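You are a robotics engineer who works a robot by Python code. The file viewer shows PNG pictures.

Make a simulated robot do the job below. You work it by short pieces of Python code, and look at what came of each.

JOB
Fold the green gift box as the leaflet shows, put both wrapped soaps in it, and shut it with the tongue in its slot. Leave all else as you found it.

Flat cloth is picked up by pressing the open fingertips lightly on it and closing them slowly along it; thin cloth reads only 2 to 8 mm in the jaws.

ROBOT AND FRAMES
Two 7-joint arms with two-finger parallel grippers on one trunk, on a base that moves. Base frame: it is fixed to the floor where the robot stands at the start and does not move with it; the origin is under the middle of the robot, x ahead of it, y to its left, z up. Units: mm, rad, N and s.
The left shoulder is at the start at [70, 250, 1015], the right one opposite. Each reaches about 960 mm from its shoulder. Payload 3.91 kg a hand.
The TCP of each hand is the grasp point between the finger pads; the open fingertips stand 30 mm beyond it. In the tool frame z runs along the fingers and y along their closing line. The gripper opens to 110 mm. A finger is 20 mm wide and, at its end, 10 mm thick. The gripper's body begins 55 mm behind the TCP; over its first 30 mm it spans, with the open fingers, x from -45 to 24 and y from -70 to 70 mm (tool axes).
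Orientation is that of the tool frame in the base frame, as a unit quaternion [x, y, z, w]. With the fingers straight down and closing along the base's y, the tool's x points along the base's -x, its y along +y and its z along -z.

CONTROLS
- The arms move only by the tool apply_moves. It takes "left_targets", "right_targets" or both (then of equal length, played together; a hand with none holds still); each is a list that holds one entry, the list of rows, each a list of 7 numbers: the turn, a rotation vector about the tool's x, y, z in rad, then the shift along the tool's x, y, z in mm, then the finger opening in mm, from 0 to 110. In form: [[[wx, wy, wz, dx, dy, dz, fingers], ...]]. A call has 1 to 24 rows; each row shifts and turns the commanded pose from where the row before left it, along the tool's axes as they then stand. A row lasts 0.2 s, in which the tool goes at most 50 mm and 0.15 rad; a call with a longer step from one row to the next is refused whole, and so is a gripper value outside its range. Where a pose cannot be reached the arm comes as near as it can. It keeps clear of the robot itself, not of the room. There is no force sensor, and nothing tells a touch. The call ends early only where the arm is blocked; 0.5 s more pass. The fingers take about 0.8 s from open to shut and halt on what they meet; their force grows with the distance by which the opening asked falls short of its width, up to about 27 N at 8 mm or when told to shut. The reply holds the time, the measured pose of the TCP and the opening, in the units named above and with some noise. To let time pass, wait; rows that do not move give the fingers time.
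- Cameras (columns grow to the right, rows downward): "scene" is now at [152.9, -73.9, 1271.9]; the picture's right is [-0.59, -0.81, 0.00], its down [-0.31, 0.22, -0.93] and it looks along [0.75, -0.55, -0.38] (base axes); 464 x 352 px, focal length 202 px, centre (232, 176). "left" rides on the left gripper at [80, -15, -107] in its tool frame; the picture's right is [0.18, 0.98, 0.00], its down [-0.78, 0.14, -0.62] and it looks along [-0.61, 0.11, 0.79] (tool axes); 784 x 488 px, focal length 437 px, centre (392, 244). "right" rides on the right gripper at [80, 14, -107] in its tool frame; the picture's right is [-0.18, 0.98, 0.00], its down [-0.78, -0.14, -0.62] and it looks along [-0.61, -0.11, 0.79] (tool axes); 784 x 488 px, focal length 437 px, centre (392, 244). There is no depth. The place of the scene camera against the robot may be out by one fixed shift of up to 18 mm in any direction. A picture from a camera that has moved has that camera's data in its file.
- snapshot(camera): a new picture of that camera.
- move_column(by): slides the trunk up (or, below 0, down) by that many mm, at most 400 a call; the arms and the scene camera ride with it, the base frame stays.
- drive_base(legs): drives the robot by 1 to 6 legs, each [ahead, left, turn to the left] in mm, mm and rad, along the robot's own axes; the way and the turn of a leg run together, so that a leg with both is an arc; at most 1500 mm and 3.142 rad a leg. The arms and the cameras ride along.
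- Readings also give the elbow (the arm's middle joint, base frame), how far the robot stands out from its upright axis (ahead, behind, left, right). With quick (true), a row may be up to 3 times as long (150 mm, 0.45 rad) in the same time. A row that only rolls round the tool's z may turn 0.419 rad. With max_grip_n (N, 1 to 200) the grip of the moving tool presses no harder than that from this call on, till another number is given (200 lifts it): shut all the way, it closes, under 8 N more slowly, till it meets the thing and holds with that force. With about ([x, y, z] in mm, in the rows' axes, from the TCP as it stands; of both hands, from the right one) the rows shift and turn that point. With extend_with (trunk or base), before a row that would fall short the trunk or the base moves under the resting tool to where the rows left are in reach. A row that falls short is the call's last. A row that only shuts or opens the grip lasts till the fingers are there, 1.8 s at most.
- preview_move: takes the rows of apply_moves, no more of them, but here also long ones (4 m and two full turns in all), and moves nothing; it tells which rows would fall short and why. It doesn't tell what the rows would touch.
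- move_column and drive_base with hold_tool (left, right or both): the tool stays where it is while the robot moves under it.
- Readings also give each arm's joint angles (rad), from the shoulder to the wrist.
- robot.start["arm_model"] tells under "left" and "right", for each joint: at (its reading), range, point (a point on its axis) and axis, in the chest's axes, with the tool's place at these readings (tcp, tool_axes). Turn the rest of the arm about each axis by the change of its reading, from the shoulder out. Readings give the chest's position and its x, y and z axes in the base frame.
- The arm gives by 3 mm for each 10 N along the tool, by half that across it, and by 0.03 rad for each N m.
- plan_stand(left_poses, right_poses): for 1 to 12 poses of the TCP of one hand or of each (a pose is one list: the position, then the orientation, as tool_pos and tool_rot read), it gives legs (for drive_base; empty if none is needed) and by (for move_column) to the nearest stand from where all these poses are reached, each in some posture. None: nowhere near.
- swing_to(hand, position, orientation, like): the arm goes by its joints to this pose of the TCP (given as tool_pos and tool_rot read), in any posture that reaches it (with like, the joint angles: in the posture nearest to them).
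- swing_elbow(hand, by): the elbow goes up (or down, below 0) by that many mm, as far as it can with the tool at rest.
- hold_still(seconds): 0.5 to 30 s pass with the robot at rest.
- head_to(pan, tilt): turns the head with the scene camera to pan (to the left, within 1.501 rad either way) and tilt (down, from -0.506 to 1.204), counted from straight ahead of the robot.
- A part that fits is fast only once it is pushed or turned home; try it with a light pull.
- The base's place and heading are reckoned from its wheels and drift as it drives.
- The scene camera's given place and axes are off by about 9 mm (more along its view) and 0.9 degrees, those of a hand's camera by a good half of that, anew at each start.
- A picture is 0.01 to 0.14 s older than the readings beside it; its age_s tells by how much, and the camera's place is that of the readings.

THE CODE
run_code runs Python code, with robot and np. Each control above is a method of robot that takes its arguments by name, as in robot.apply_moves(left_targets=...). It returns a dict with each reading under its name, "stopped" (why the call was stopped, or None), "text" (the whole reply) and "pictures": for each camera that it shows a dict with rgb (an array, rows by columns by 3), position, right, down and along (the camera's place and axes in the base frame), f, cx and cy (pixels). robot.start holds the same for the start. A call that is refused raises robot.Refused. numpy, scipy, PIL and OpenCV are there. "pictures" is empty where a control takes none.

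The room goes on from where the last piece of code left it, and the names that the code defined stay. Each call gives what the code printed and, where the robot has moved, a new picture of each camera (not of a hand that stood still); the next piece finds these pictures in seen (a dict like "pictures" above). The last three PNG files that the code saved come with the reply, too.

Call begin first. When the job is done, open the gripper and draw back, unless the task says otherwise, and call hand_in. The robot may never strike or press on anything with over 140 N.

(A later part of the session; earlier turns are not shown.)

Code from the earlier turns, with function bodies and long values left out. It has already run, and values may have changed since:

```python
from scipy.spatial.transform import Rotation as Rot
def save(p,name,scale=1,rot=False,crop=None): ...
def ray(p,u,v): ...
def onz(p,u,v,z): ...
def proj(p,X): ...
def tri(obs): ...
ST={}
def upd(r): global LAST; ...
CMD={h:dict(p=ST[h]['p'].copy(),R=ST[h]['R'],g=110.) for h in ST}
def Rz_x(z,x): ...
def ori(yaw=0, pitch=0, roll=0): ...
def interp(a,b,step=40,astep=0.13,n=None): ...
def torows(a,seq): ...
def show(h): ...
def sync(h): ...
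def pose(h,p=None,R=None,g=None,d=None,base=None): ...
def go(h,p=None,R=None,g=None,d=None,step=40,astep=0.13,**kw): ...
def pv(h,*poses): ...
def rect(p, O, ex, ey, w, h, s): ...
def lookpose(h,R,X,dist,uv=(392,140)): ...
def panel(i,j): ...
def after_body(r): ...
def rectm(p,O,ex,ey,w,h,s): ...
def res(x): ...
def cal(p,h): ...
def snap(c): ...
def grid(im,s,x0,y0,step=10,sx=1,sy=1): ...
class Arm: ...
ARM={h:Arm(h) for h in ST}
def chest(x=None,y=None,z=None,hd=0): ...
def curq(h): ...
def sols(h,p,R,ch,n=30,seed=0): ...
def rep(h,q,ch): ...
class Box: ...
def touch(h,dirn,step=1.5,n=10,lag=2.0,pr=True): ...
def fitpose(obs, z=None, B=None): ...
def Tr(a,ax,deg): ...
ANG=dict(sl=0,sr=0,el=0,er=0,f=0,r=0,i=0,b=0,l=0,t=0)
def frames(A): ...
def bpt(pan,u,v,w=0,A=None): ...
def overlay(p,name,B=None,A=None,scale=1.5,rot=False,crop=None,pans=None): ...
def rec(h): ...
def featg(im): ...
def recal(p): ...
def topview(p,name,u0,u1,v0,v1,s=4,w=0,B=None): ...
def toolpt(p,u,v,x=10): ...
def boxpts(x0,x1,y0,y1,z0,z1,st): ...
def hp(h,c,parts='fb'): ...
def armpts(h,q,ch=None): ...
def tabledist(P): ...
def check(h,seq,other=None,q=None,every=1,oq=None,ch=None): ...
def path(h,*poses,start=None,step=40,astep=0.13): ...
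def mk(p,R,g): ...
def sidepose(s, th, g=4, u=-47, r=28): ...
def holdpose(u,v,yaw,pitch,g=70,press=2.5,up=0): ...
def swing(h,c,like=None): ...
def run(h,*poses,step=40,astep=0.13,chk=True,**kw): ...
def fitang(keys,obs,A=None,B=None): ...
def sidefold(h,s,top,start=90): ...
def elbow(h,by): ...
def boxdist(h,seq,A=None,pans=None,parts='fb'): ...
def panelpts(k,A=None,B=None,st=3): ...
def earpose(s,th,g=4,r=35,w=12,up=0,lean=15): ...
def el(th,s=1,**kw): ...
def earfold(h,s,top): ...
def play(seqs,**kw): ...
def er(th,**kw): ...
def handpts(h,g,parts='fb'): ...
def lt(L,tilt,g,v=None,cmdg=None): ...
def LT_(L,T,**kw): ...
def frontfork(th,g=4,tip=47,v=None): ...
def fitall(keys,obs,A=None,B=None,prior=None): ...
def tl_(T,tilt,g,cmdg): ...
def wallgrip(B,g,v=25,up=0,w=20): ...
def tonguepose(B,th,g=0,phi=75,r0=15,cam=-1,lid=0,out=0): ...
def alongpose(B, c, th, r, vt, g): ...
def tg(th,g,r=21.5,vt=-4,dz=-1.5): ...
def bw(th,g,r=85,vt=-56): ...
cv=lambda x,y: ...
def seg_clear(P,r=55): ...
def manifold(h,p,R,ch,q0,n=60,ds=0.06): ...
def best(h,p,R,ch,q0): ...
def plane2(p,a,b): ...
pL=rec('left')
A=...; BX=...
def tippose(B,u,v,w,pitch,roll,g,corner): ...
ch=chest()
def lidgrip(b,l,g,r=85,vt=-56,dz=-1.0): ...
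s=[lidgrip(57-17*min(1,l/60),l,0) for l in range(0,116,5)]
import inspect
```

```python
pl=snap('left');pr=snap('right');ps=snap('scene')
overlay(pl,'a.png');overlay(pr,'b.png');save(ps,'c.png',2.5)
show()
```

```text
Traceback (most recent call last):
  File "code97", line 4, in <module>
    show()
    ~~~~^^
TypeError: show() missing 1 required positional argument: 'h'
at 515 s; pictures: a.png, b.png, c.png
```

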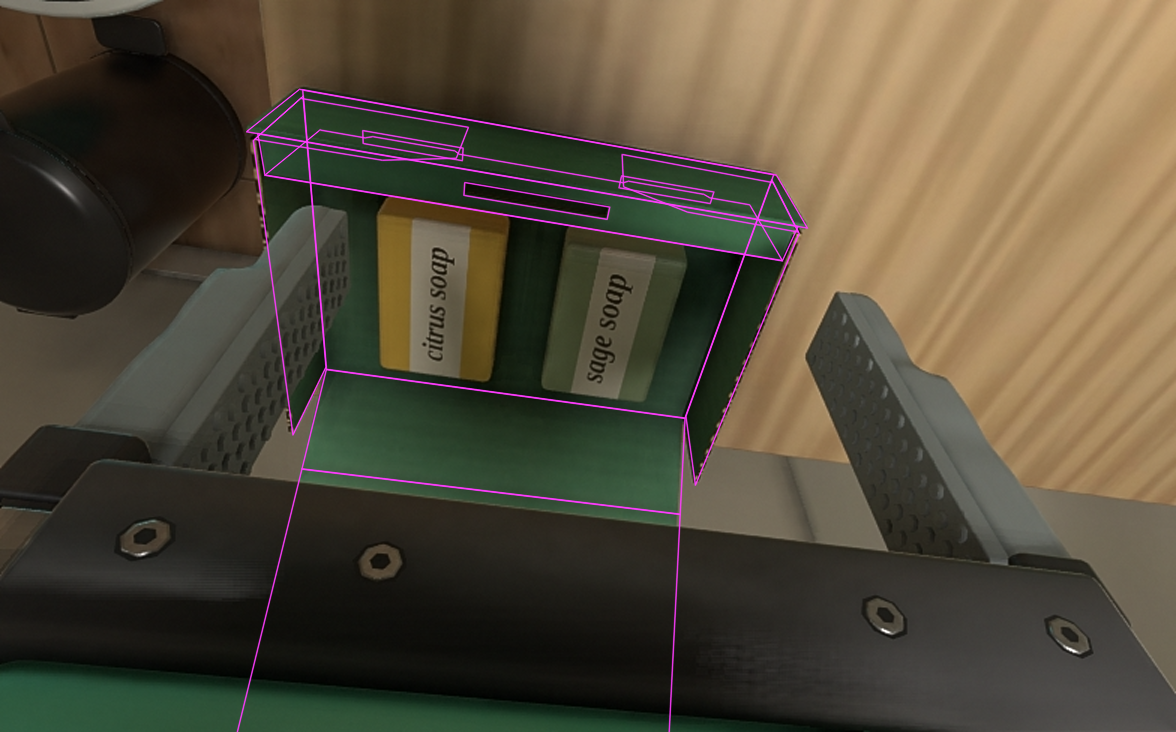

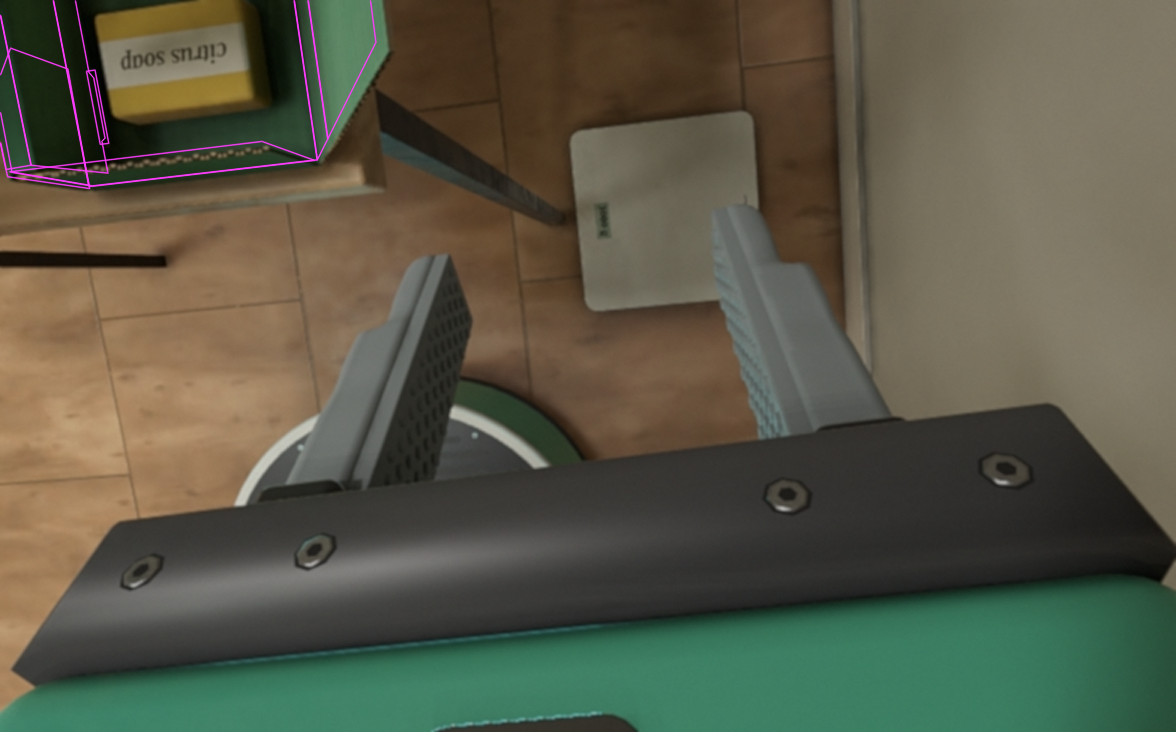

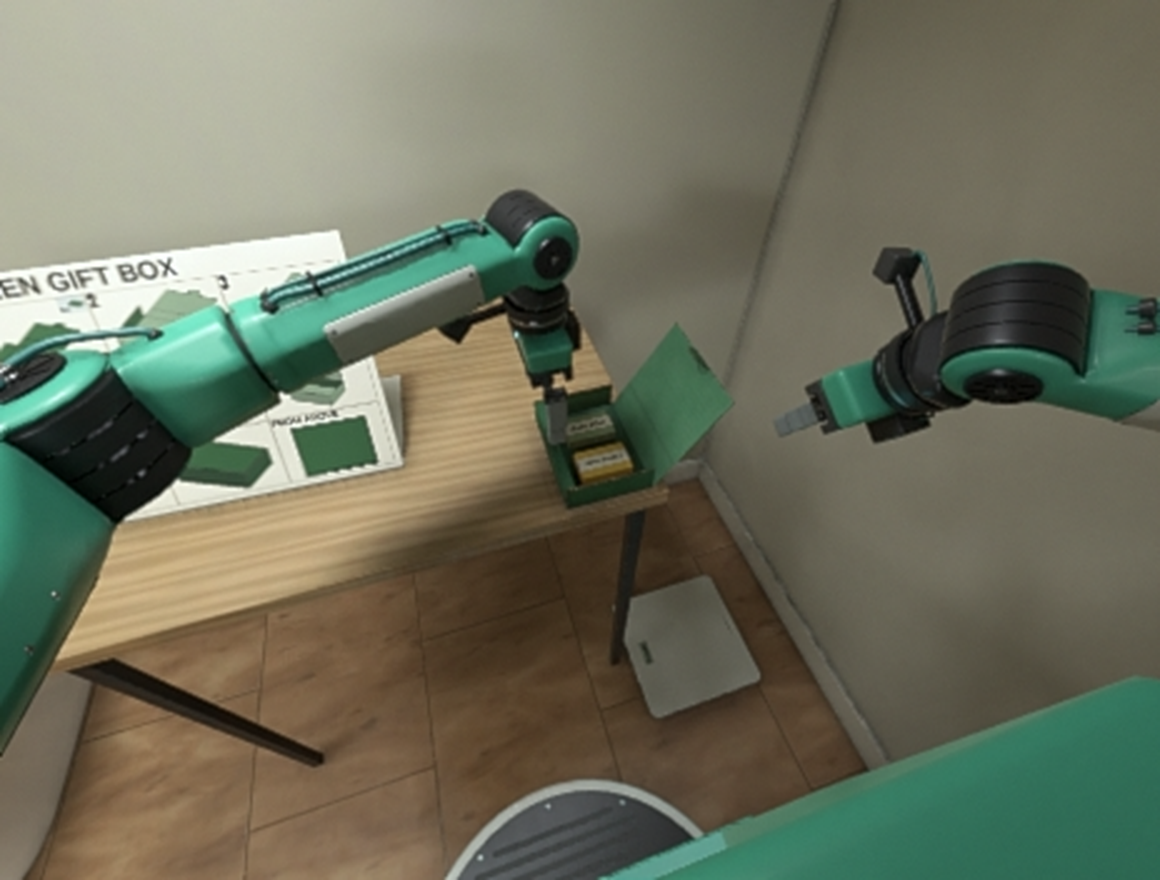

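```python
H=tippose(BX,6,0,42,35,0,90,10)
H1=pose('left',base=H,d=[0,0,12])
s=path('left',pose('left',base=H,d=[0,0,50]),H1)
check('left',s);boxdist('left',s)
play({'left':s})
pl=snap('left');overlay(pl,'a.png')
print(BX.L(ST['left']['p']+ST['left']['R'].apply([10,0,31])))
```

```text
left: ikerr 0.0 margin 0.44 other 193 leaflet 98 table 56 rwall 563 bwall 346 end q=[ 1.16  0.24 -1.28  1.54  1.39 -1.16 -0.4 ] m=0.64 elbow=[ 513.   85. 1033.] wrist=[ 670. -247. 1083.]
left {'floor': 54, 'f': 13, 'r': 12, 'i': 13, 'b': 116, 'l': 123, 't': 148, 'sl': 28, 'el': 14, 'sr': 28, 'er': 14}
left p [ 673.7 -354.5  927. ] err [ 0.8  1.4 -0.7] rerr [-0.002  0.001  0.002] g 89.5 q [1.162, 0.257, -1.274, 1.566, 1.388, -1.164, -0.382]
[ 4.691  0.77  53.292]
at 517 s; pictures: scene, left, a.png
```

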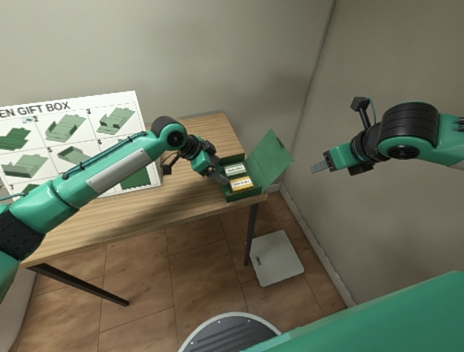

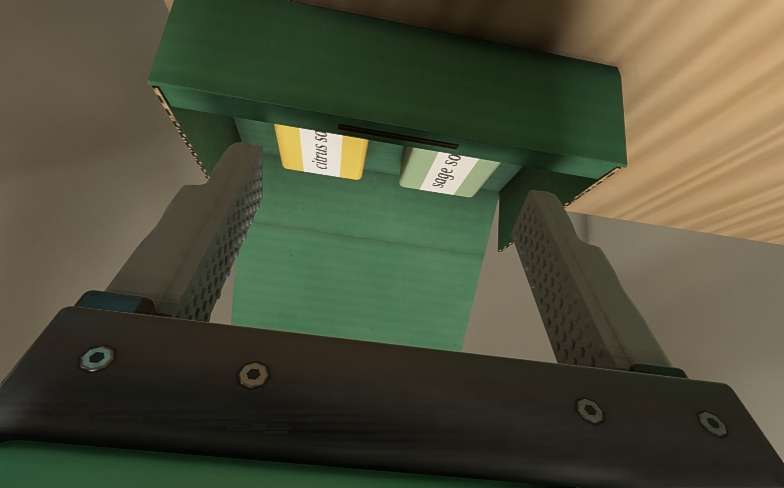

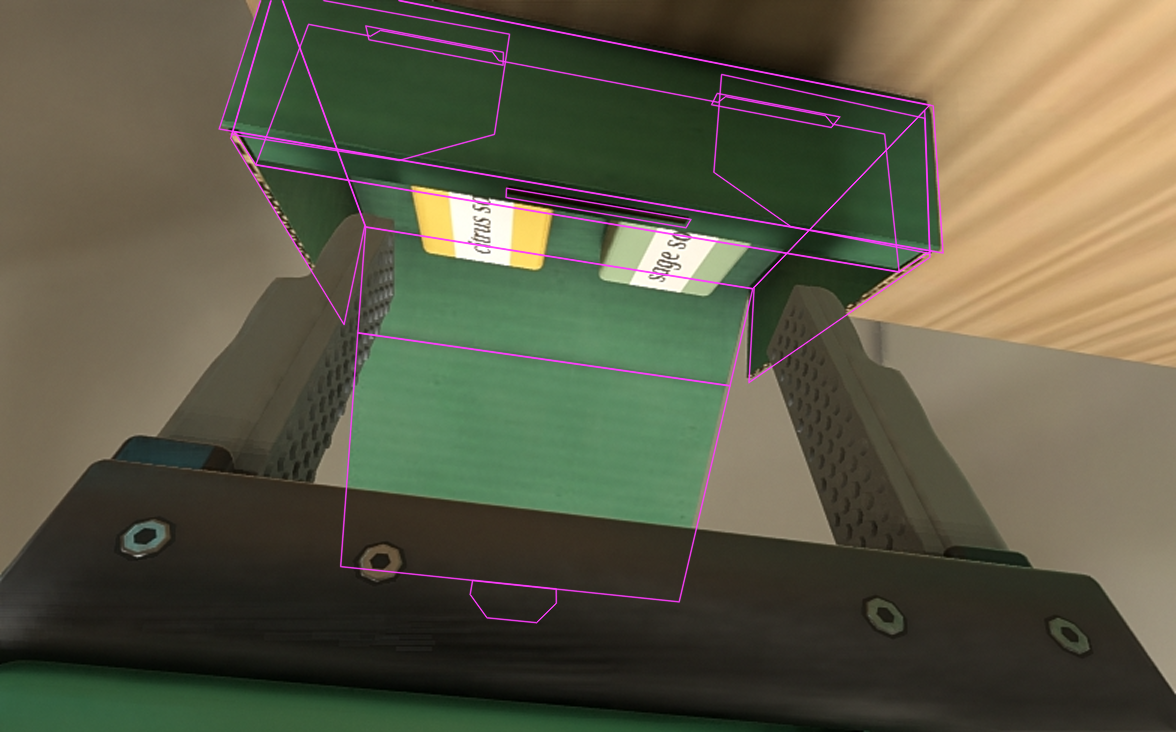

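```python
go('left',d=[0,-1,-7])
print(BX.L(ST['left']['p']+ST['left']['R'].apply([10,0,31])))
t=touch('left',[0,0,-1],step=1.3,n=7,lag=1.8)
print(t,BX.L(ST['left']['p']+ST['left']['R'].apply([10,0,31])),BX.L(CMD['left']['p']+CMD['left']['R'].apply([10,0,31])))
pl=snap('left');overlay(pl,'a.png')
```

```text
left p [ 673.4 -353.1  919.8] err [ 0.5  3.8 -0.9] rerr [-0.003  0.002  0.003] g 89.5 q [1.154, 0.257, -1.279, 1.56, 1.381, -1.157, -0.387]
[ 3.297  0.506 46.096]
[ 673.7 -354.4  918.9] 0.4
[ 673.7 -354.6  917.4] 0.2
[ 672.5 -352.4  917. ] 1.1
[ 672.8 -354.8  915.6] 1.0
[ 672.9 -353.3  913.7] 0.4
[ 672.9 -353.3  913.6] 1.6
[ 672.9 -353.3  913.5] 2.8
True [ 3.485  0.094 39.796] [ 7.    -0.026 37.9  ]
at 520 s; pictures: scene, left, a.png
```

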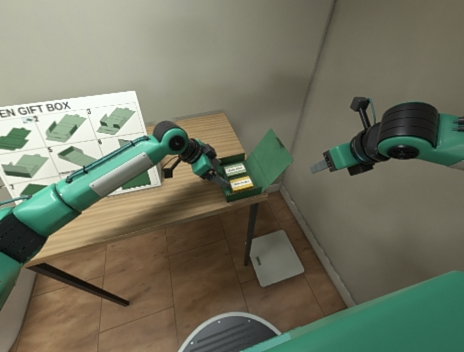

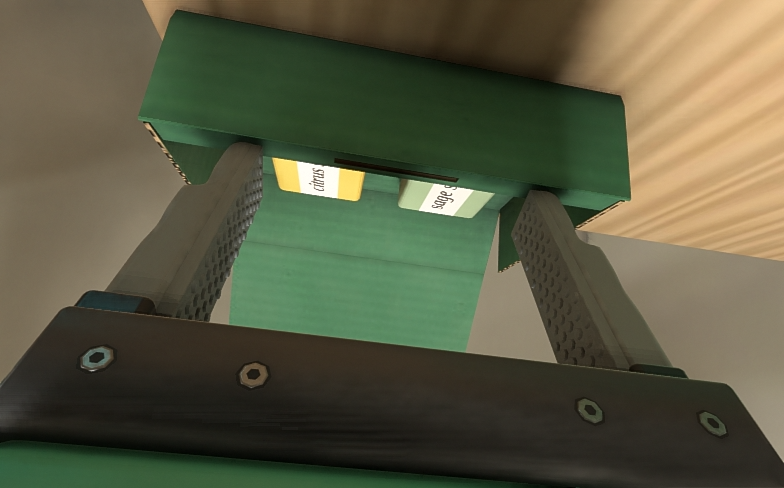

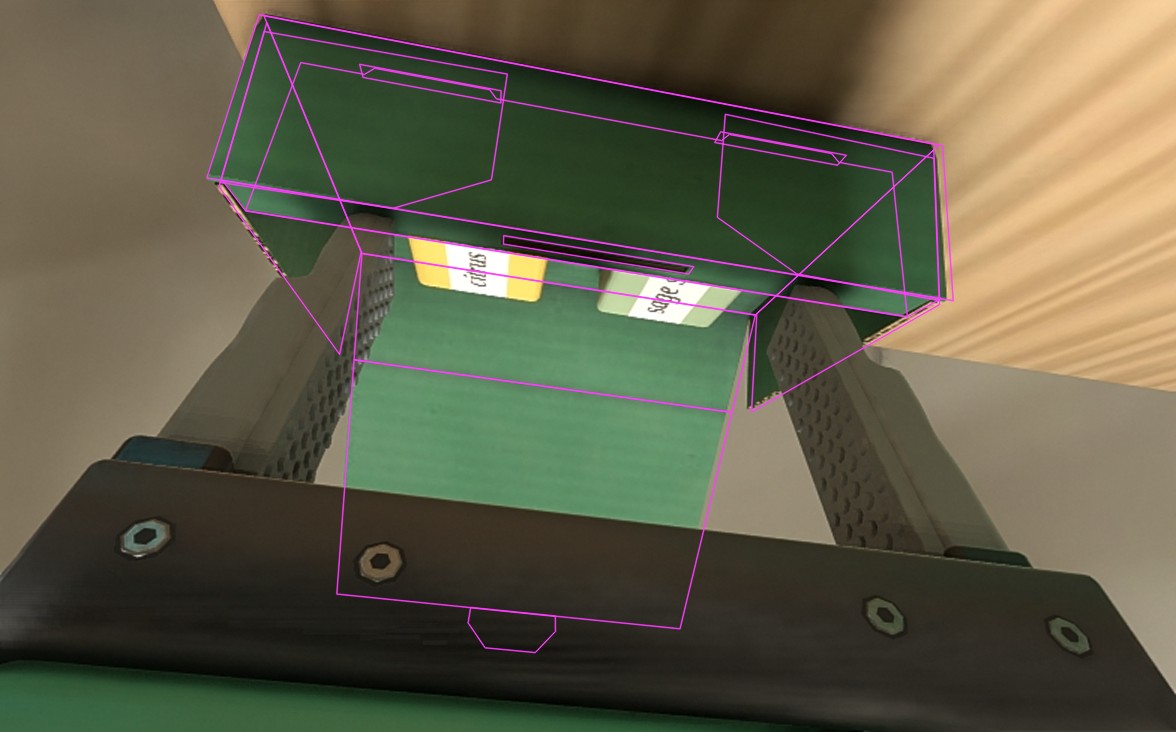

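```python
P0=lidgrip(57,0,36,vt=-140);P1=lidgrip(57,0,36,vt=-100)
s=path('right',P0,P1)
q=check('right',s);boxdist('right',s)
pv('right',P0,P1)
```

```text
right: ikerr 24.7 margin 0.00 other 157 leaflet 392 table 109 rwall 13 bwall 532 end q=[ 1.2   1.28 -2.13  2.44 -0.91 -1.41 -0.54] m=0.07 elbow=[ 295. -878. 1122.] wrist=[ 357. -556.  949.]
right {'floor': 120, 'f': 176, 'r': 166, 'i': 166, 'b': 78, 'l': 26, 't': 83, 'sl': 198, 'el': 219, 'sr': 85, 'er': 175}
right hand would fall short: row 1, 2 (row 1: joint 4 at its end (1 is at the shoulder); short by 93.0 mm and 1.134 rad; another posture of the arm reaches the last pose; with extend_with the robot looks for a place from which the rows are in reach)
at 520 s; pictures: scene
```

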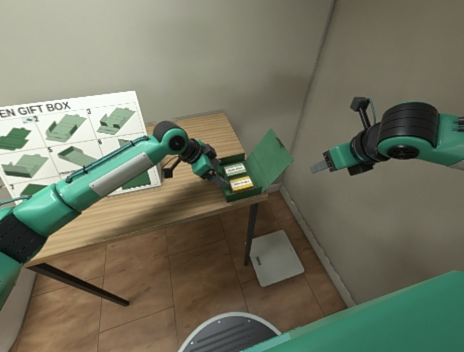

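```python
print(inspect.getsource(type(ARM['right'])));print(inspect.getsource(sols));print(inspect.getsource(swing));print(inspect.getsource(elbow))
print(curq('right'))
```

```text
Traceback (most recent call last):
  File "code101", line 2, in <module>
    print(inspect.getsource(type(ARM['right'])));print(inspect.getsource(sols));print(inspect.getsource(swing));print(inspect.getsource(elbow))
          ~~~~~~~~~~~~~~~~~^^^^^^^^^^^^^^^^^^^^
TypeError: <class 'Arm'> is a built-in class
at 520 s; pictures: none, as the robot has not moved
```

```python
print(curq('right'))
```

```text
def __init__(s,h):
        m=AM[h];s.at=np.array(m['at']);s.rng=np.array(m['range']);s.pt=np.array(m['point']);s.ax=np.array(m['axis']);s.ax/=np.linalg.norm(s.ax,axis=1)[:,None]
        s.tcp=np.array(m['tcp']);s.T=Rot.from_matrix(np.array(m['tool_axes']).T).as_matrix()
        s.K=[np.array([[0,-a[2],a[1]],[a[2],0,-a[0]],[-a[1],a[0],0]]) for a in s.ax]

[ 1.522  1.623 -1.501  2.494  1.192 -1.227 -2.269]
at 520 s; pictures: none, as the robot has not moved
```

```python
ch=chest();AR=ARM['right'];q0=curq('right')
def jpath(h,q0,q1,g,n=20,ch=None):
    ch=ch or chest();out=[]
    for t in np.linspace(0,1,n+1)[1:]:
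        x,R,P,A=ARM[h].fk(q0+(q1-q0)*t,ch);out.append(mk(x,Rot.from_matrix(R),g))
    return out
for vt in (-100,-110,-120):
    P1=lidgrip(57,0,36,vt=vt)
    q1,e=AR.ik(P1['p'],P1['R'],[0.77,1.27,-1.56,2.34,-0.85,-1.23,-0.63],ch);print(vt,e,rep('right',q1,ch))
P1=lidgrip(57,0,36,vt=-105)
q1,e=AR.ik(P1['p'],P1['R'],[0.77,1.27,-1.56,2.34,-0.85,-1.23,-0.63],ch)
s=jpath('right',q0,q1,36)
for c in s: print(np.round(c['p']),np.round(c['R'].apply([0,0,1]),2))
check('right',s);boxdist('right',s)
print(AR.rng)
```

```text
-100 8.18545195758099e-05 q=[ 0.71  1.32 -1.6   2.44 -0.93 -1.3  -0.63] m=0.07 elbow=[ 254. -884. 1089.] wrist=[ 357. -556.  949.]
-110 0.00019203528047676536 q=[ 0.7   1.33 -1.61  2.46 -0.96 -1.31 -0.63] m=0.06 elbow=[ 250. -885. 1090.] wrist=[ 347. -557.  949.]
-120 0.0003925001874716419 q=[ 0.68  1.34 -1.62  2.47 -0.98 -1.33 -0.63] m=0.04 elbow=[ 246. -886. 1092.] wrist=[ 337. -557.  949.]
[ 526. -626. 1012.] [ 0.53 -0.01 -0.85]
[ 534. -632. 1005.] [ 0.56 -0.06 -0.82]
[ 541. -637.  997.] [ 0.6 -0.1 -0.8]
[ 548. -640.  991.] [ 0.63 -0.14 -0.77]
[ 554. -643.  985.] [ 0.66 -0.17 -0.73]
[ 560. -645.  980.] [ 0.69 -0.2  -0.69]
[ 565. -645.  975.] [ 0.73 -0.22 -0.65]
[ 569. -644.  971.] [ 0.76 -0.23 -0.61]
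[ 573. -642.  968.] [ 0.79 -0.24 -0.56]
[ 575. -639.  964.] [ 0.82 -0.24 -0.51]
[ 577. -634.  961.] [ 0.85 -0.23 -0.46]
[ 578. -628.  959.] [ 0.88 -0.22 -0.41]
[ 578. -622.  956.] [ 0.91 -0.21 -0.36]
[ 576. -614.  954.] [ 0.93 -0.18 -0.31]
[ 574. -605.  952.] [ 0.95 -0.16 -0.26]
[ 570. -596.  951.] [ 0.97 -0.13 -0.21]
[ 565. -585.  950.] [ 0.98 -0.09 -0.16]
[ 559. -575.  949.] [ 0.99 -0.06 -0.1 ]
[ 551. -563.  949.] [ 1.   -0.02 -0.05]
[ 542. -552.  949.] [ 1.    0.03 -0.  ]
right: ikerr 0.0 margin 0.02 other 159 leaflet 394 table 110 rwall 12 bwall 496 end q=[ 0.96  1.31 -1.88  2.45 -0.94 -1.36 -0.59] m=0.06 elbow=[ 271. -883. 1105.] wrist=[ 352. -557.  949.]
right {'floor': 121, 'f': 176, 'r': 167, 'i': 166, 'b': 79, 'l': 5, 't': 53, 'sl': 189, 'el': 222, 'sr': 86, 'er': 175}
[[-1.152  2.967]
 [-0.401  2.566]
 [-2.566  2.566]
 [ 0.035  2.513]
 [-2.862  2.862]
 [-2.007  2.007]
 [-3.002  3.002]]
at 520 s; pictures: none, as the robot has not moved
```

```python
ch0=chest()
def best(h,c,ch,q0):
    q,e=ARM[h].ik(c['p'],c['R'],q0,ch,center=0.5);return q,e
for d in ([0,0,0],[-70,20,0],[-90,30,0],[-90,30,-40]):
    ch=(ch0[0]+np.array(d),ch0[1]);print('base shift',d)
    for nm,c in [('pre',lidgrip(57,0,36,vt=-110)),('grip',lidgrip(57,0,0)),('mid',lidgrip(40,60,0)),('end',lidgrip(40,113,0))]:
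        q,e=best('right',c,ch,[0.77,1.27,-1.56,2.34,-0.85,-1.23,-0.63] if nm=='pre' else q);print('  R',nm,round(e*100,1),rep('right',q,ch))
    q,e=best('left',H,ch,curq('left'));print('  L hold',round(e*100,1),rep('left',q,ch))
    for pit in (50,65):
        c=tippose(BX,-1.5,0,32,pit,180,80,10)
        q,e=best('left',c,ch,[1.16,0.25,-1.27,1.5,1.39,-1.0,2.5]);print('  L stop',pit,round(e*100,1),rep('left',q,ch))
```

```text
base shift [0, 0, 0]
  R pre 0.0 q=[ 0.5   1.33 -1.4   2.46 -0.96 -1.27 -0.66] m=0.06 elbow=[ 235. -885. 1079.] wrist=[ 347. -557.  949.]
  R grip 0.0 q=[ 0.5   1.26 -1.25  2.36 -0.84 -1.16 -0.71] m=0.16 elbow=[ 250. -876. 1058.] wrist=[ 401. -555.  949.]
  R mid 0.0 q=[ 0.52  1.1  -1.25  2.38 -0.81 -1.25 -1.62] m=0.13 elbow=[ 278. -849. 1011.] wrist=[ 400. -504.  953.]
  R end 0.0 q=[ 0.77  0.91 -1.64  2.27 -0.86 -1.46 -2.49] m=0.24 elbow=[ 355. -802.  990.] wrist=[ 398. -443.  908.]
  L hold 0.0 q=[ 1.17  0.25 -1.31  1.54  1.4  -1.13 -0.4 ] m=0.65 elbow=[ 514.   87. 1030.] wrist=[ 670. -247. 1071.]
  L stop 50 0.0 q=[ 0.88  0.32 -1.06  1.58  1.39 -1.05  2.5 ] m=0.50 elbow=[455. 113. 942.] wrist=[ 668. -182. 1009.]
  L stop 65 0.0 q=[ 0.83  0.38 -1.08  1.55  1.69 -0.81  2.23] m=0.77 elbow=[436. 134. 930.] wrist=[ 668. -154.  959.]
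base shift [-70, 20, 0]
  R pre 0.0 q=[ 0.66  1.3  -1.39  2.31 -0.83 -1.13 -0.62] m=0.20 elbow=[ 185. -862. 1083.] wrist=[ 347. -557.  949.]
  R grip 0.0 q=[ 0.66  1.22 -1.27  2.19 -0.75 -1.03 -0.67] m=0.32 elbow=[ 206. -850. 1060.] wrist=[ 401. -555.  949.]
  R mid 0.0 q=[ 0.71  1.1  -1.31  2.22 -0.71 -1.14 -1.54] m=0.29 elbow=[ 238. -828. 1032.] wrist=[ 400. -504.  953.]
  R end 0.0 q=[ 0.93  0.92 -1.68  2.13 -0.75 -1.35 -2.38] m=0.38 elbow=[ 310. -784. 1022.] wrist=[ 398. -443.  908.]
  L hold 0.0 q=[ 1.21  0.12 -1.29  1.23  1.49 -1.14 -0.59] m=0.52 elbow=[ 459.   56. 1045.] wrist=[ 670. -247. 1071.]
  L stop 50 0.0 q=[ 1.04  0.22 -1.16  1.28  1.58 -0.99  2.34] m=0.62 elbow=[425.  96. 985.] wrist=[ 668. -182. 1009.]
  L stop 65 0.0 q=[ 0.89  0.22 -1.01  1.26  1.74 -0.91  2.08] m=0.62 elbow=[394.  95. 938.] wrist=[ 668. -154.  959.]
base shift [-90, 30, 0]
  R pre 0.0 q=[ 0.69  1.3  -1.38  2.26 -0.81 -1.08 -0.6 ] m=0.25 elbow=[ 169. -852. 1085.] wrist=[ 347. -557.  949.]
  R grip 0.0 q=[ 0.7   1.22 -1.28  2.14 -0.74 -0.98 -0.65] m=0.37 elbow=[ 191. -839. 1062.] wrist=[ 401. -555.  949.]
  R mid 0.0 q=[ 0.75  1.1  -1.33  2.17 -0.69 -1.09 -1.52] m=0.34 elbow=[ 223. -819. 1038.] wrist=[ 400. -504.  953.]
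  R end 0.0 q=[ 0.96  0.93 -1.68  2.09 -0.73 -1.3  -2.35] m=0.42 elbow=[ 292. -776. 1030.] wrist=[ 398. -443.  908.]
  L hold 0.0 q=[ 1.23  0.07 -1.29  1.12  1.51 -1.14 -0.65] m=0.47 elbow=[ 443.   45. 1052.] wrist=[ 670. -247. 1071.]
  L stop 50 0.0 q=[ 1.06  0.17 -1.16  1.18  1.61 -1.    2.29] m=0.57 elbow=[413.  86. 993.] wrist=[ 668. -182. 1009.]
  L stop 65 0.0 q=[ 0.91  0.16 -0.99  1.15  1.75 -0.94  2.03] m=0.57 elbow=[383.  84. 945.] wrist=[ 668. -154.  959.]
base shift [-90, 30, -40]
  R pre 0.0 q=[ 0.77  1.35 -1.37  2.33 -0.7  -1.07 -0.66] m=0.18 elbow=[ 164. -857. 1065.] wrist=[ 347. -557.  949.]
  R grip 0.0 q=[ 0.77  1.26 -1.27  2.2  -0.62 -0.98 -0.72] m=0.31 elbow=[ 189. -845. 1041.] wrist=[ 401. -555.  949.]
  R mid 0.0 q=[ 0.84  1.14 -1.33  2.23 -0.58 -1.1  -1.57] m=0.28 elbow=[ 226. -825. 1018.] wrist=[ 400. -504.  953.]
  R end 0.0 q=[ 1.08  0.95 -1.72  2.17 -0.64 -1.32 -2.38] m=0.35 elbow=[ 301. -783. 1019.] wrist=[ 398. -443.  908.]
  L hold 0.0 q=[ 1.29  0.08 -1.28  1.15  1.55 -1.18 -0.61] m=0.48 elbow=[ 449.   48. 1034.] wrist=[ 670. -247. 1071.]
  L stop 50 0.0 q=[ 1.12  0.19 -1.16  1.23  1.63 -1.02  2.35] m=0.59 elbow=[422.  92. 973.] wrist=[ 668. -182. 1009.]
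  L stop 65 0.0 q=[ 0.97  0.19 -1.01  1.21  1.76 -0.94  2.12] m=0.59 elbow=[394.  93. 922.] wrist=[ 668. -154.  959.]
at 520 s; pictures: none, as the robot has not moved
```

```python
go('left',d=[0,0,55])
r=robot.head_to(pan=-1.5,tilt=1.1);save(snap('scene'),'a.png',2)
r=robot.head_to(pan=1.5,tilt=1.1);save(snap('scene'),'b.png',2)
r=robot.head_to(pan=-0.3,tilt=0.85)
print(r['text'])
```

```text
left p [ 672.1 -353.7  966.4] err [-0.8  3.2 -0.2] rerr [0.002 0.001 0.005] g 89.5 q [1.215, 0.257, -1.25, 1.587, 1.422, -1.21, -0.347]
time: 528.1
left_tool_pos: [673.7, -353.8, 966.8]
left_tool_rot: [0.664, 0.684, -0.21, 0.215]
left_opening: 89.5
left_joint angles: [1.215, 0.255, -1.25, 1.585, 1.422, -1.21, -0.349]
left_elbow: [522.7, 87.0, 1049.6]
right_tool_pos: [520.0, -618.9, 1019.5]
right_tool_rot: [0.965, 0.043, 0.258, -0.012]
right_opening: 60.0
right_joint angles: [1.52, 1.625, -1.503, 2.494, 1.189, -1.225, -2.267]
right_elbow: [177.3, -902.5, 1183.7]
trunk travel left (down, up): [-616.0, 324.0]
robot x, y, heading: [86.9, -253.8, 0.028]
stands out: [641.0, 290.0, 406.0, 726.0]
chest position: [94.6, -256.6, 1181.1]
chest axes: [[0.9997, 0.0258, -0.0031], [-0.0258, 0.9997, 0.0016], [0.0032, -0.0015, 1.0]]
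head pan, tilt: [-0.302, 0.85]
at 528 s; pictures: scene, left, a.png, b.png
```

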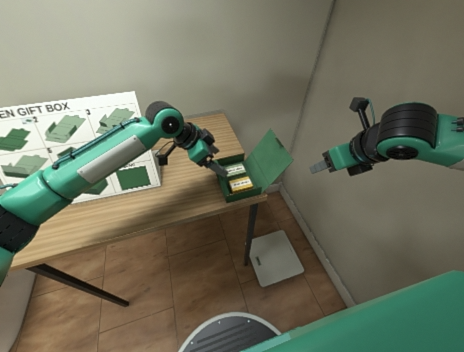

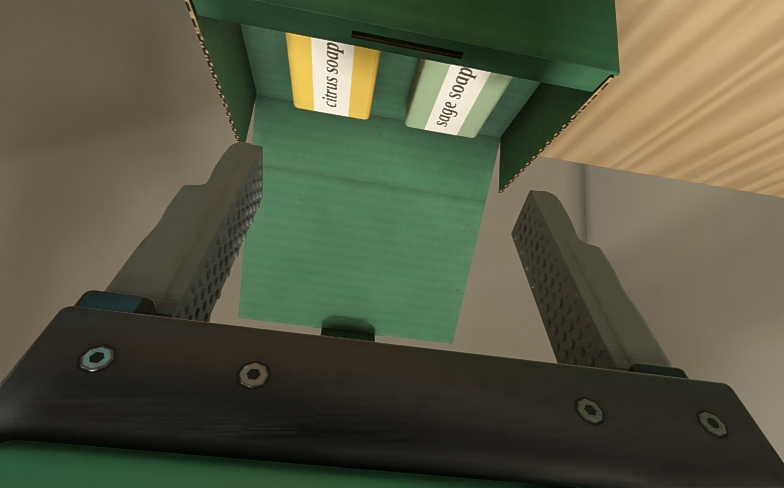

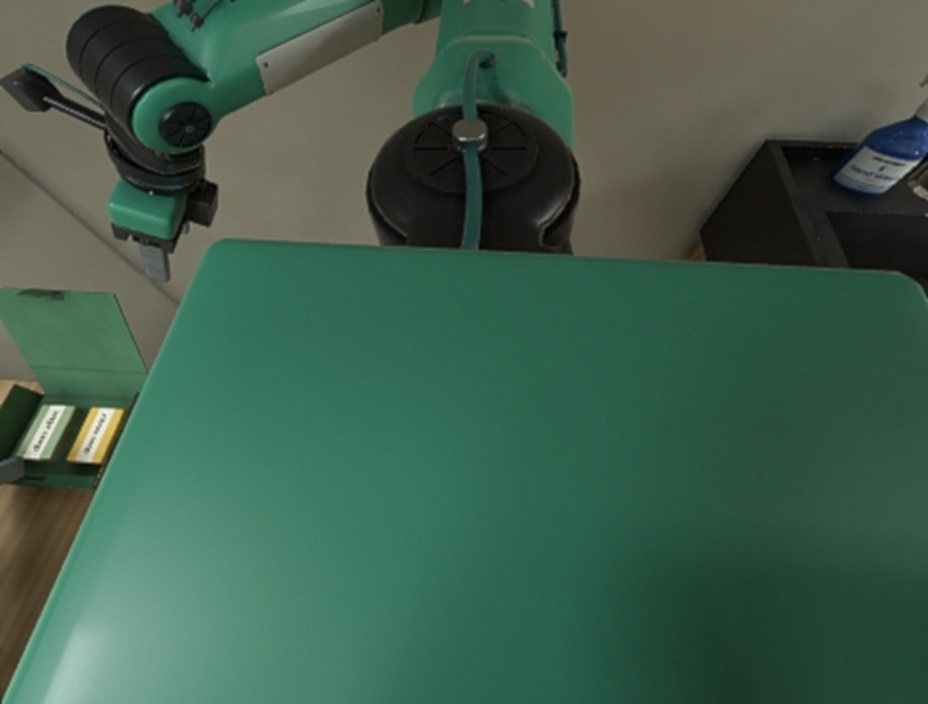

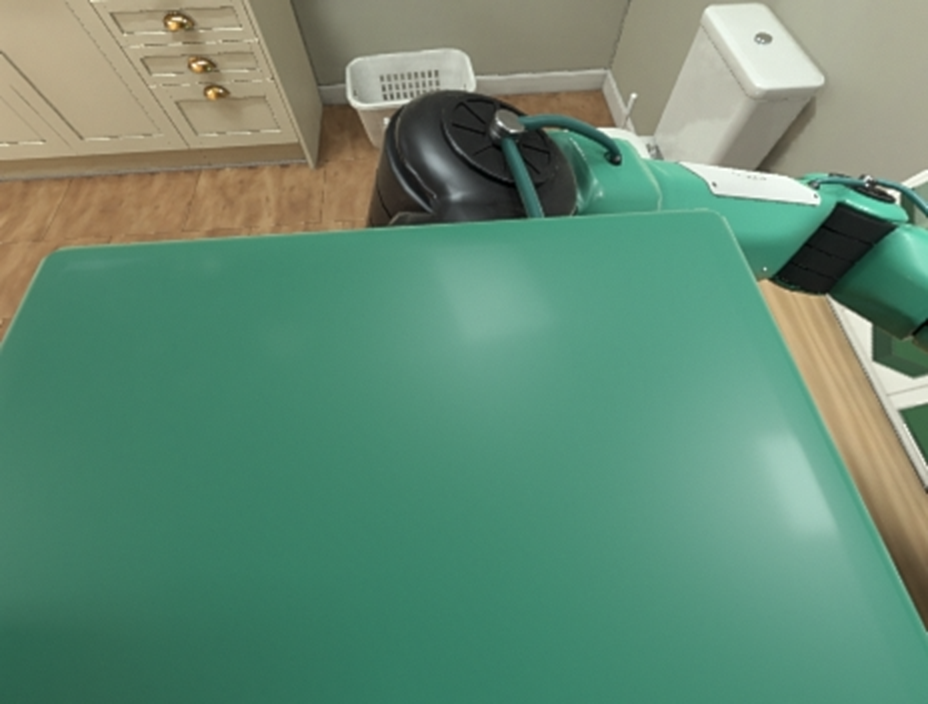

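```python
robot.head_to(pan=-1.5,tilt=0.7);p=snap('scene');save(p,'a.png',2)
robot.head_to(pan=-1.5,tilt=1.1);p2=snap('scene')
robot.head_to(pan=-0.3,tilt=0.85)
print(p2['position'])
def hit_y(p,uv,y):
    d=p['right']*(uv[0]-p['cx'])/p['f']+p['down']*(uv[1]-p['cy'])/p['f']+p['along'];t=(y-p['position'][1])/d[1];return p['position']+t*d
for y in (-1000,-900): print(hit_y(p2,(384,70),y),hit_y(p2,(349,122),y))
z=hit_y(p2,(384,70),-1000)[2];print(onz(p2,(407,133),z))
```

```text
[ 152.1 -332.4 1364.3]
[ -294.667 -1000.      924.972] [ -306.913 -1000.      675.518]
[-227.746 -900.     990.779] [-238.157 -900.     778.691]
Traceback (most recent call last):
  File "code106", line 9, in <module>
    z=hit_y(p2,(384,70),-1000)[2];print(onz(p2,(407,133),z))
                                        ~~~^^^^^^^^^^^^^^^^
TypeError: onz() missing 1 required positional argument: 'z'
at 533 s; pictures: scene, a.png
```

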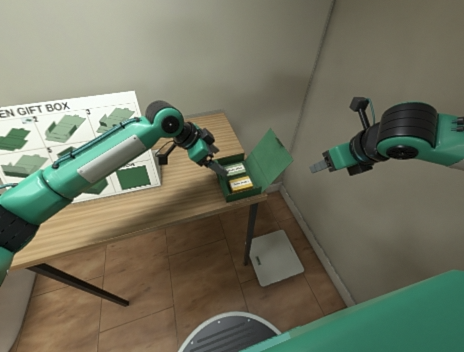

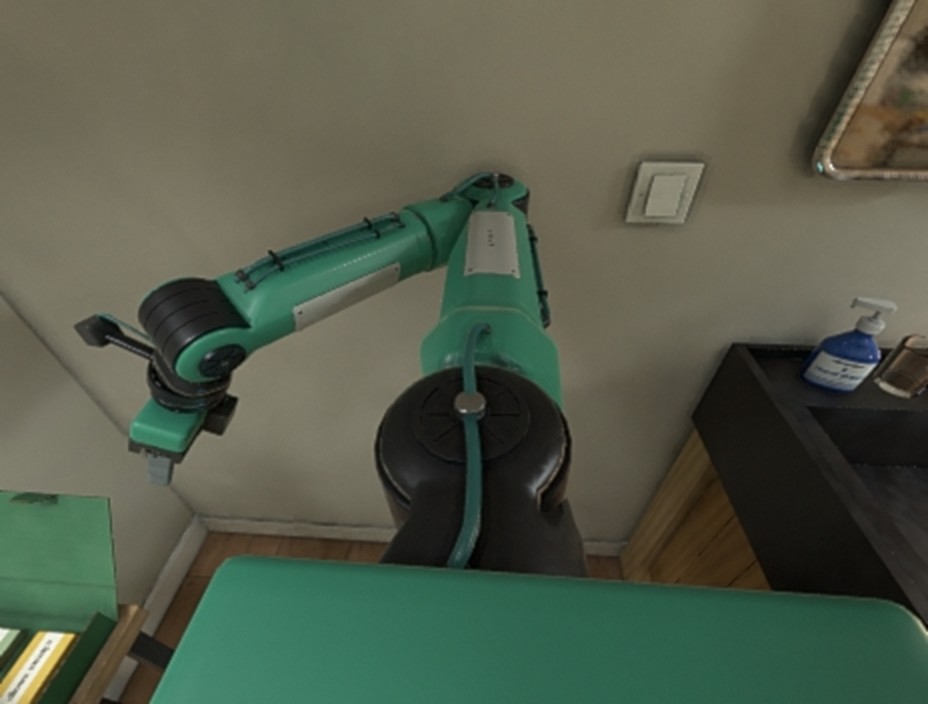

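```python
after_body(robot.drive_base(legs=[[-70,22,0]]))
H=tippose(BX,6,0,42,35,0,90,10)
run('left',pose('left',base=H,d=[0,0,45]))
pl=snap('left');overlay(pl,'a.png',scale=1.5)
```

```text
{'stopped': None, 'robot x, y, heading': [15.9, -234.1, 0.023], 'chest position': [23.0, -235.8, 1181.0], 'stands out': [642.0, 290.0, 406.0, 726.0], 'left_tool_pos': [604.8, -333.0, 966.4], 'right_tool_pos': [450.2, -601.1, 1018.5]}
left: ikerr 0.0 margin 0.52 other 225 leaflet 115 table 88 rwall 583 bwall 357 end q=[ 1.25  0.12 -1.23  1.25  1.48 -1.21 -0.56] m=0.52 elbow=[ 463.   56. 1062.] wrist=[ 670. -247. 1116.]
left p [ 673.2 -358.   963. ] err [ 0.3 -2.1  2.3] rerr [-0.001  0.001 -0.003] g 89.5 q [1.246, 0.124, -1.222, 1.278, 1.473, -1.222, -0.543]
at 535 s; pictures: scene, right, left, a.png
```

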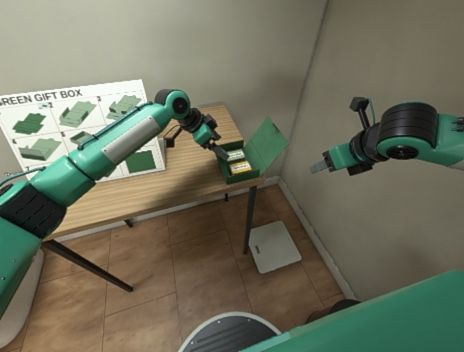

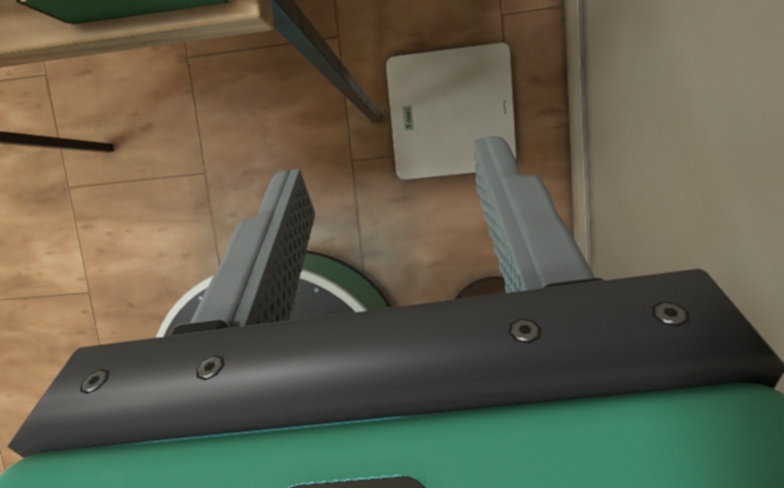

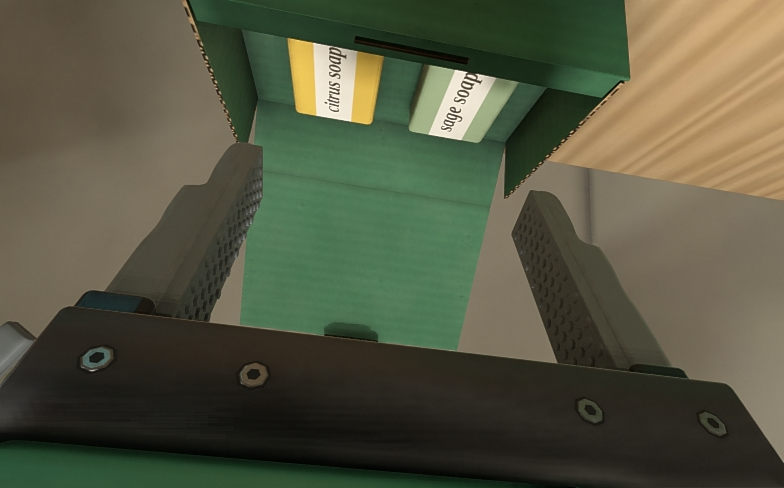

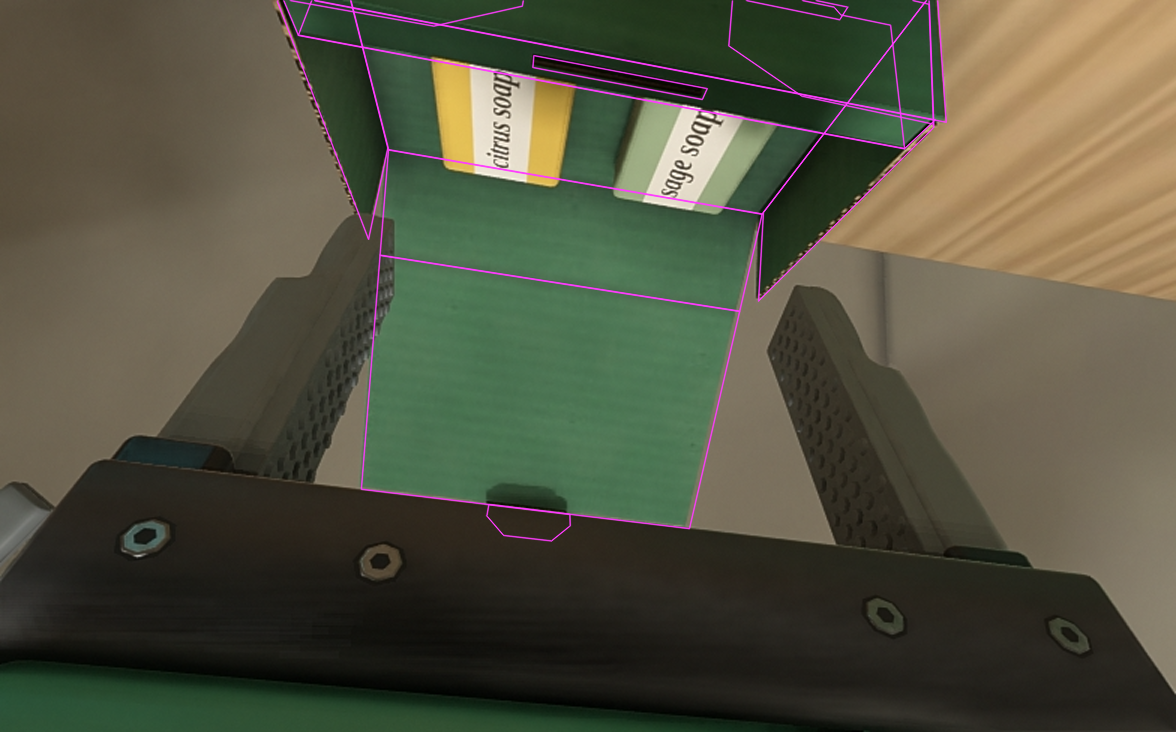

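```python
ch=chest();q0=curq('right')
P1=lidgrip(57,0,36,vt=-125)
q1,e=AR.ik(P1['p'],P1['R'],[0.9,1.3,-1.6,2.34,-0.85,-1.2,-0.6],ch);print(rep('right',q1,ch))
s=jpath('right',q0,q1,36,n=20)
for c in s: c['p']=c['p']
s[-1]=P1
check('right',s);boxdist('right',s)
pv('right',*s)
```

```text
q=[ 0.85  1.33 -1.64  2.33 -0.86 -1.19 -0.57] m=0.18 elbow=[ 192. -863. 1104.] wrist=[ 332. -557.  949.]
right: ikerr 0.0 margin 0.03 other 155 leaflet 402 table 114 rwall 36 bwall 534 end q=[ 1.01  1.32 -1.82  2.33 -0.86 -1.23 -0.54] m=0.18 elbow=[ 203. -862. 1115.] wrist=[ 332. -557.  949.]
right {'floor': 127, 'f': 180, 'r': 171, 'i': 171, 'b': 87, 'l': 25, 't': 84, 'sl': 216, 'el': 234, 'sr': 94, 'er': 179}
every row is in reach
at 535 s; pictures: scene
```

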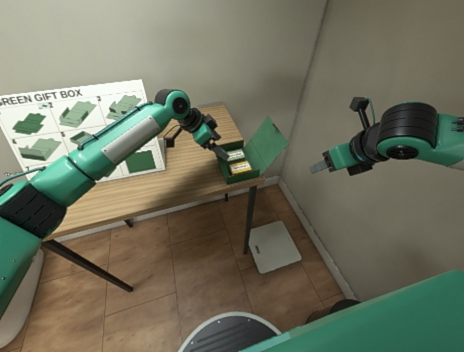

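```python
play({'right':s})
print(LAST['right_elbow'])
run('left',pose('left',base=H,d=[0,0,3]),chk=False)
def tipL(corner=10,src=None):
    c=(src or ST)['left'];return BX.L(c['p']+c['R'].apply([corner,0,31]))
print(tipL())
pr=snap('right');overlay(pr,'a.png')
```

```text
right p [ 521.9 -550.5  950.1] err [-0.1  1.7  1.1] rerr [ 0.002 -0.     0.005] g 35.7 q [1.009, 1.325, -1.808, 2.354, -0.859, -1.229, -0.546]
[200.2, -862.5, 1113.4]
left p [ 672.4 -357.1  919.4] err [-0.5 -1.2  0.7] rerr [-0.001  0.001 -0.004] g 89.5 q [1.196, 0.124, -1.257, 1.253, 1.452, -1.162, -0.579]
[ 7.215 -0.641 45.679]
at 541 s; pictures: scene, right, left, a.png
```

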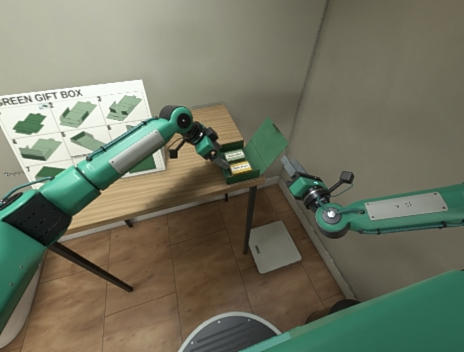

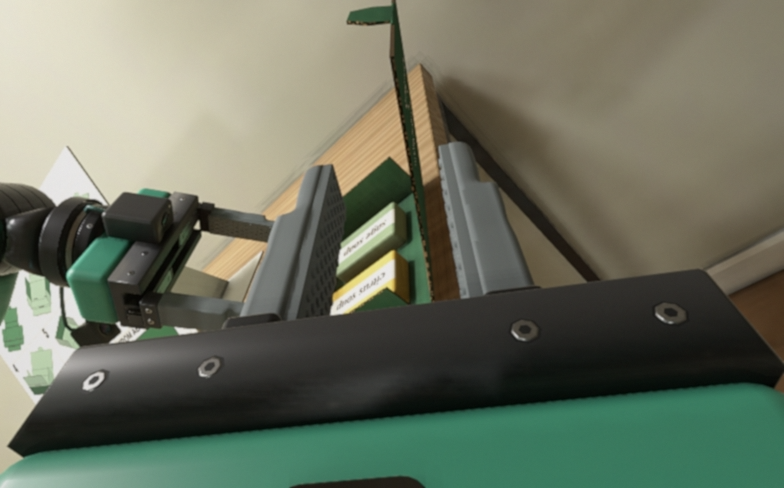

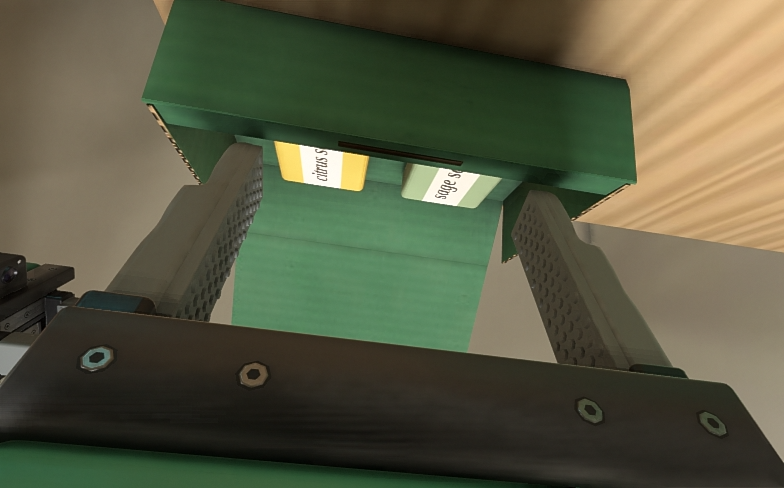

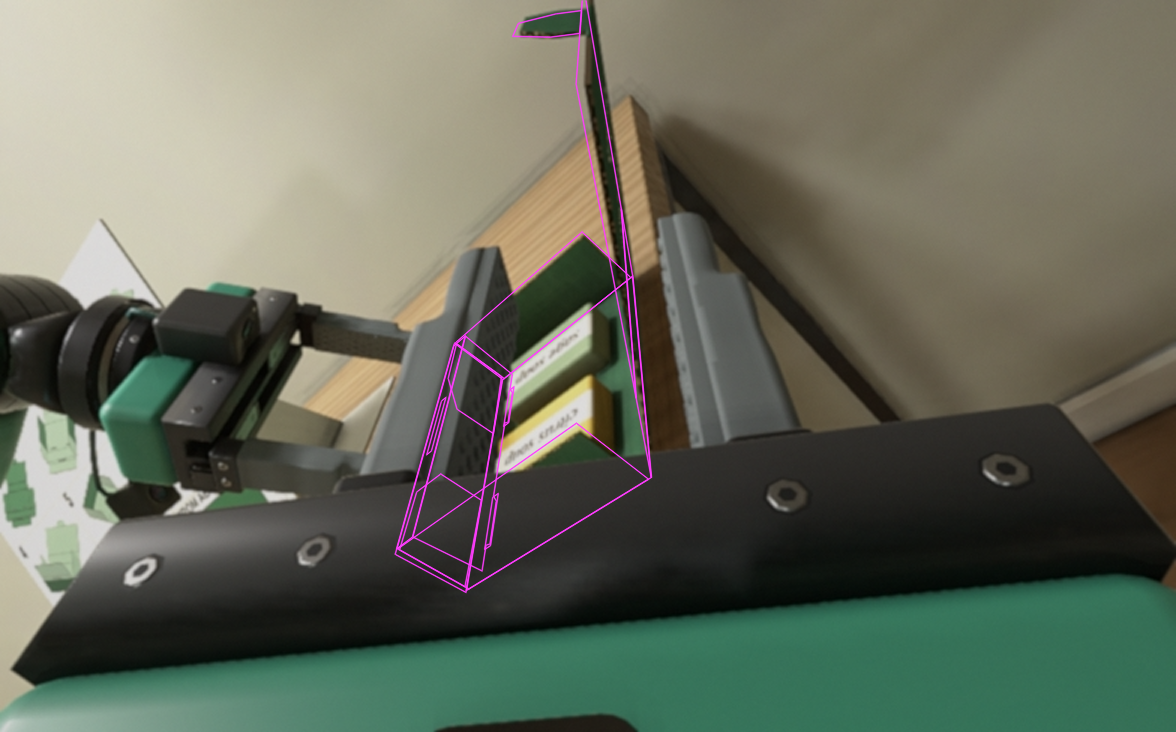

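```python
go('left',d=[0,0,-3])
t=touch('left',[0,0,-1],step=1.3,n=6,lag=2.4)
print(t,tipL(),tipL(src=CMD))
run('right',lidgrip(56.5,0,36,vt=-56),step=20,chk=False)
pr=snap('right');overlay(pr,'a.png')
go('right',g=0,max_grip_n=10);upd(robot.hold_still(seconds=0.6));show('right')
pr=snap('right');overlay(pr,'b.png')
```

```text
left p [ 671.9 -356.5  915.9] err [-1.  -0.6  0.2] rerr [-0.001  0.001 -0.003] g 89.5 q [1.192, 0.126, -1.257, 1.253, 1.449, -1.159, -0.579]
[ 672.2 -358.2  915.2] 0.6
[ 671.5 -357.3  913.8] 0.5
[ 671.3 -357.2  913.8] 1.8
[ 671.2 -357.   913.6] 2.9
True [ 7.182 -1.748 39.909] [ 6.   0.  36.8]
right p [ 591.5 -550.1  950.4] err [0.5 1.3 2. ] rerr [-0.003 -0.001  0.008] g 35.7 q [1.058, 1.234, -1.731, 2.201, -0.754, -1.129, -0.55]
right p [ 590.7 -550.5  950.2] err [-0.3  0.9  1.8] rerr [-0.002 -0.003  0.009] g 2.0 q [1.054, 1.234, -1.728, 2.199, -0.757, -1.131, -0.546]
right p [ 590.7 -550.2  950.5] err [-0.3  1.2  2.1] rerr [-0.004 -0.003  0.007] g 2.0 q [1.054, 1.232, -1.728, 2.199, -0.757, -1.131, -0.55]
at 547 s; pictures: scene, right, left, a.png, b.png
```

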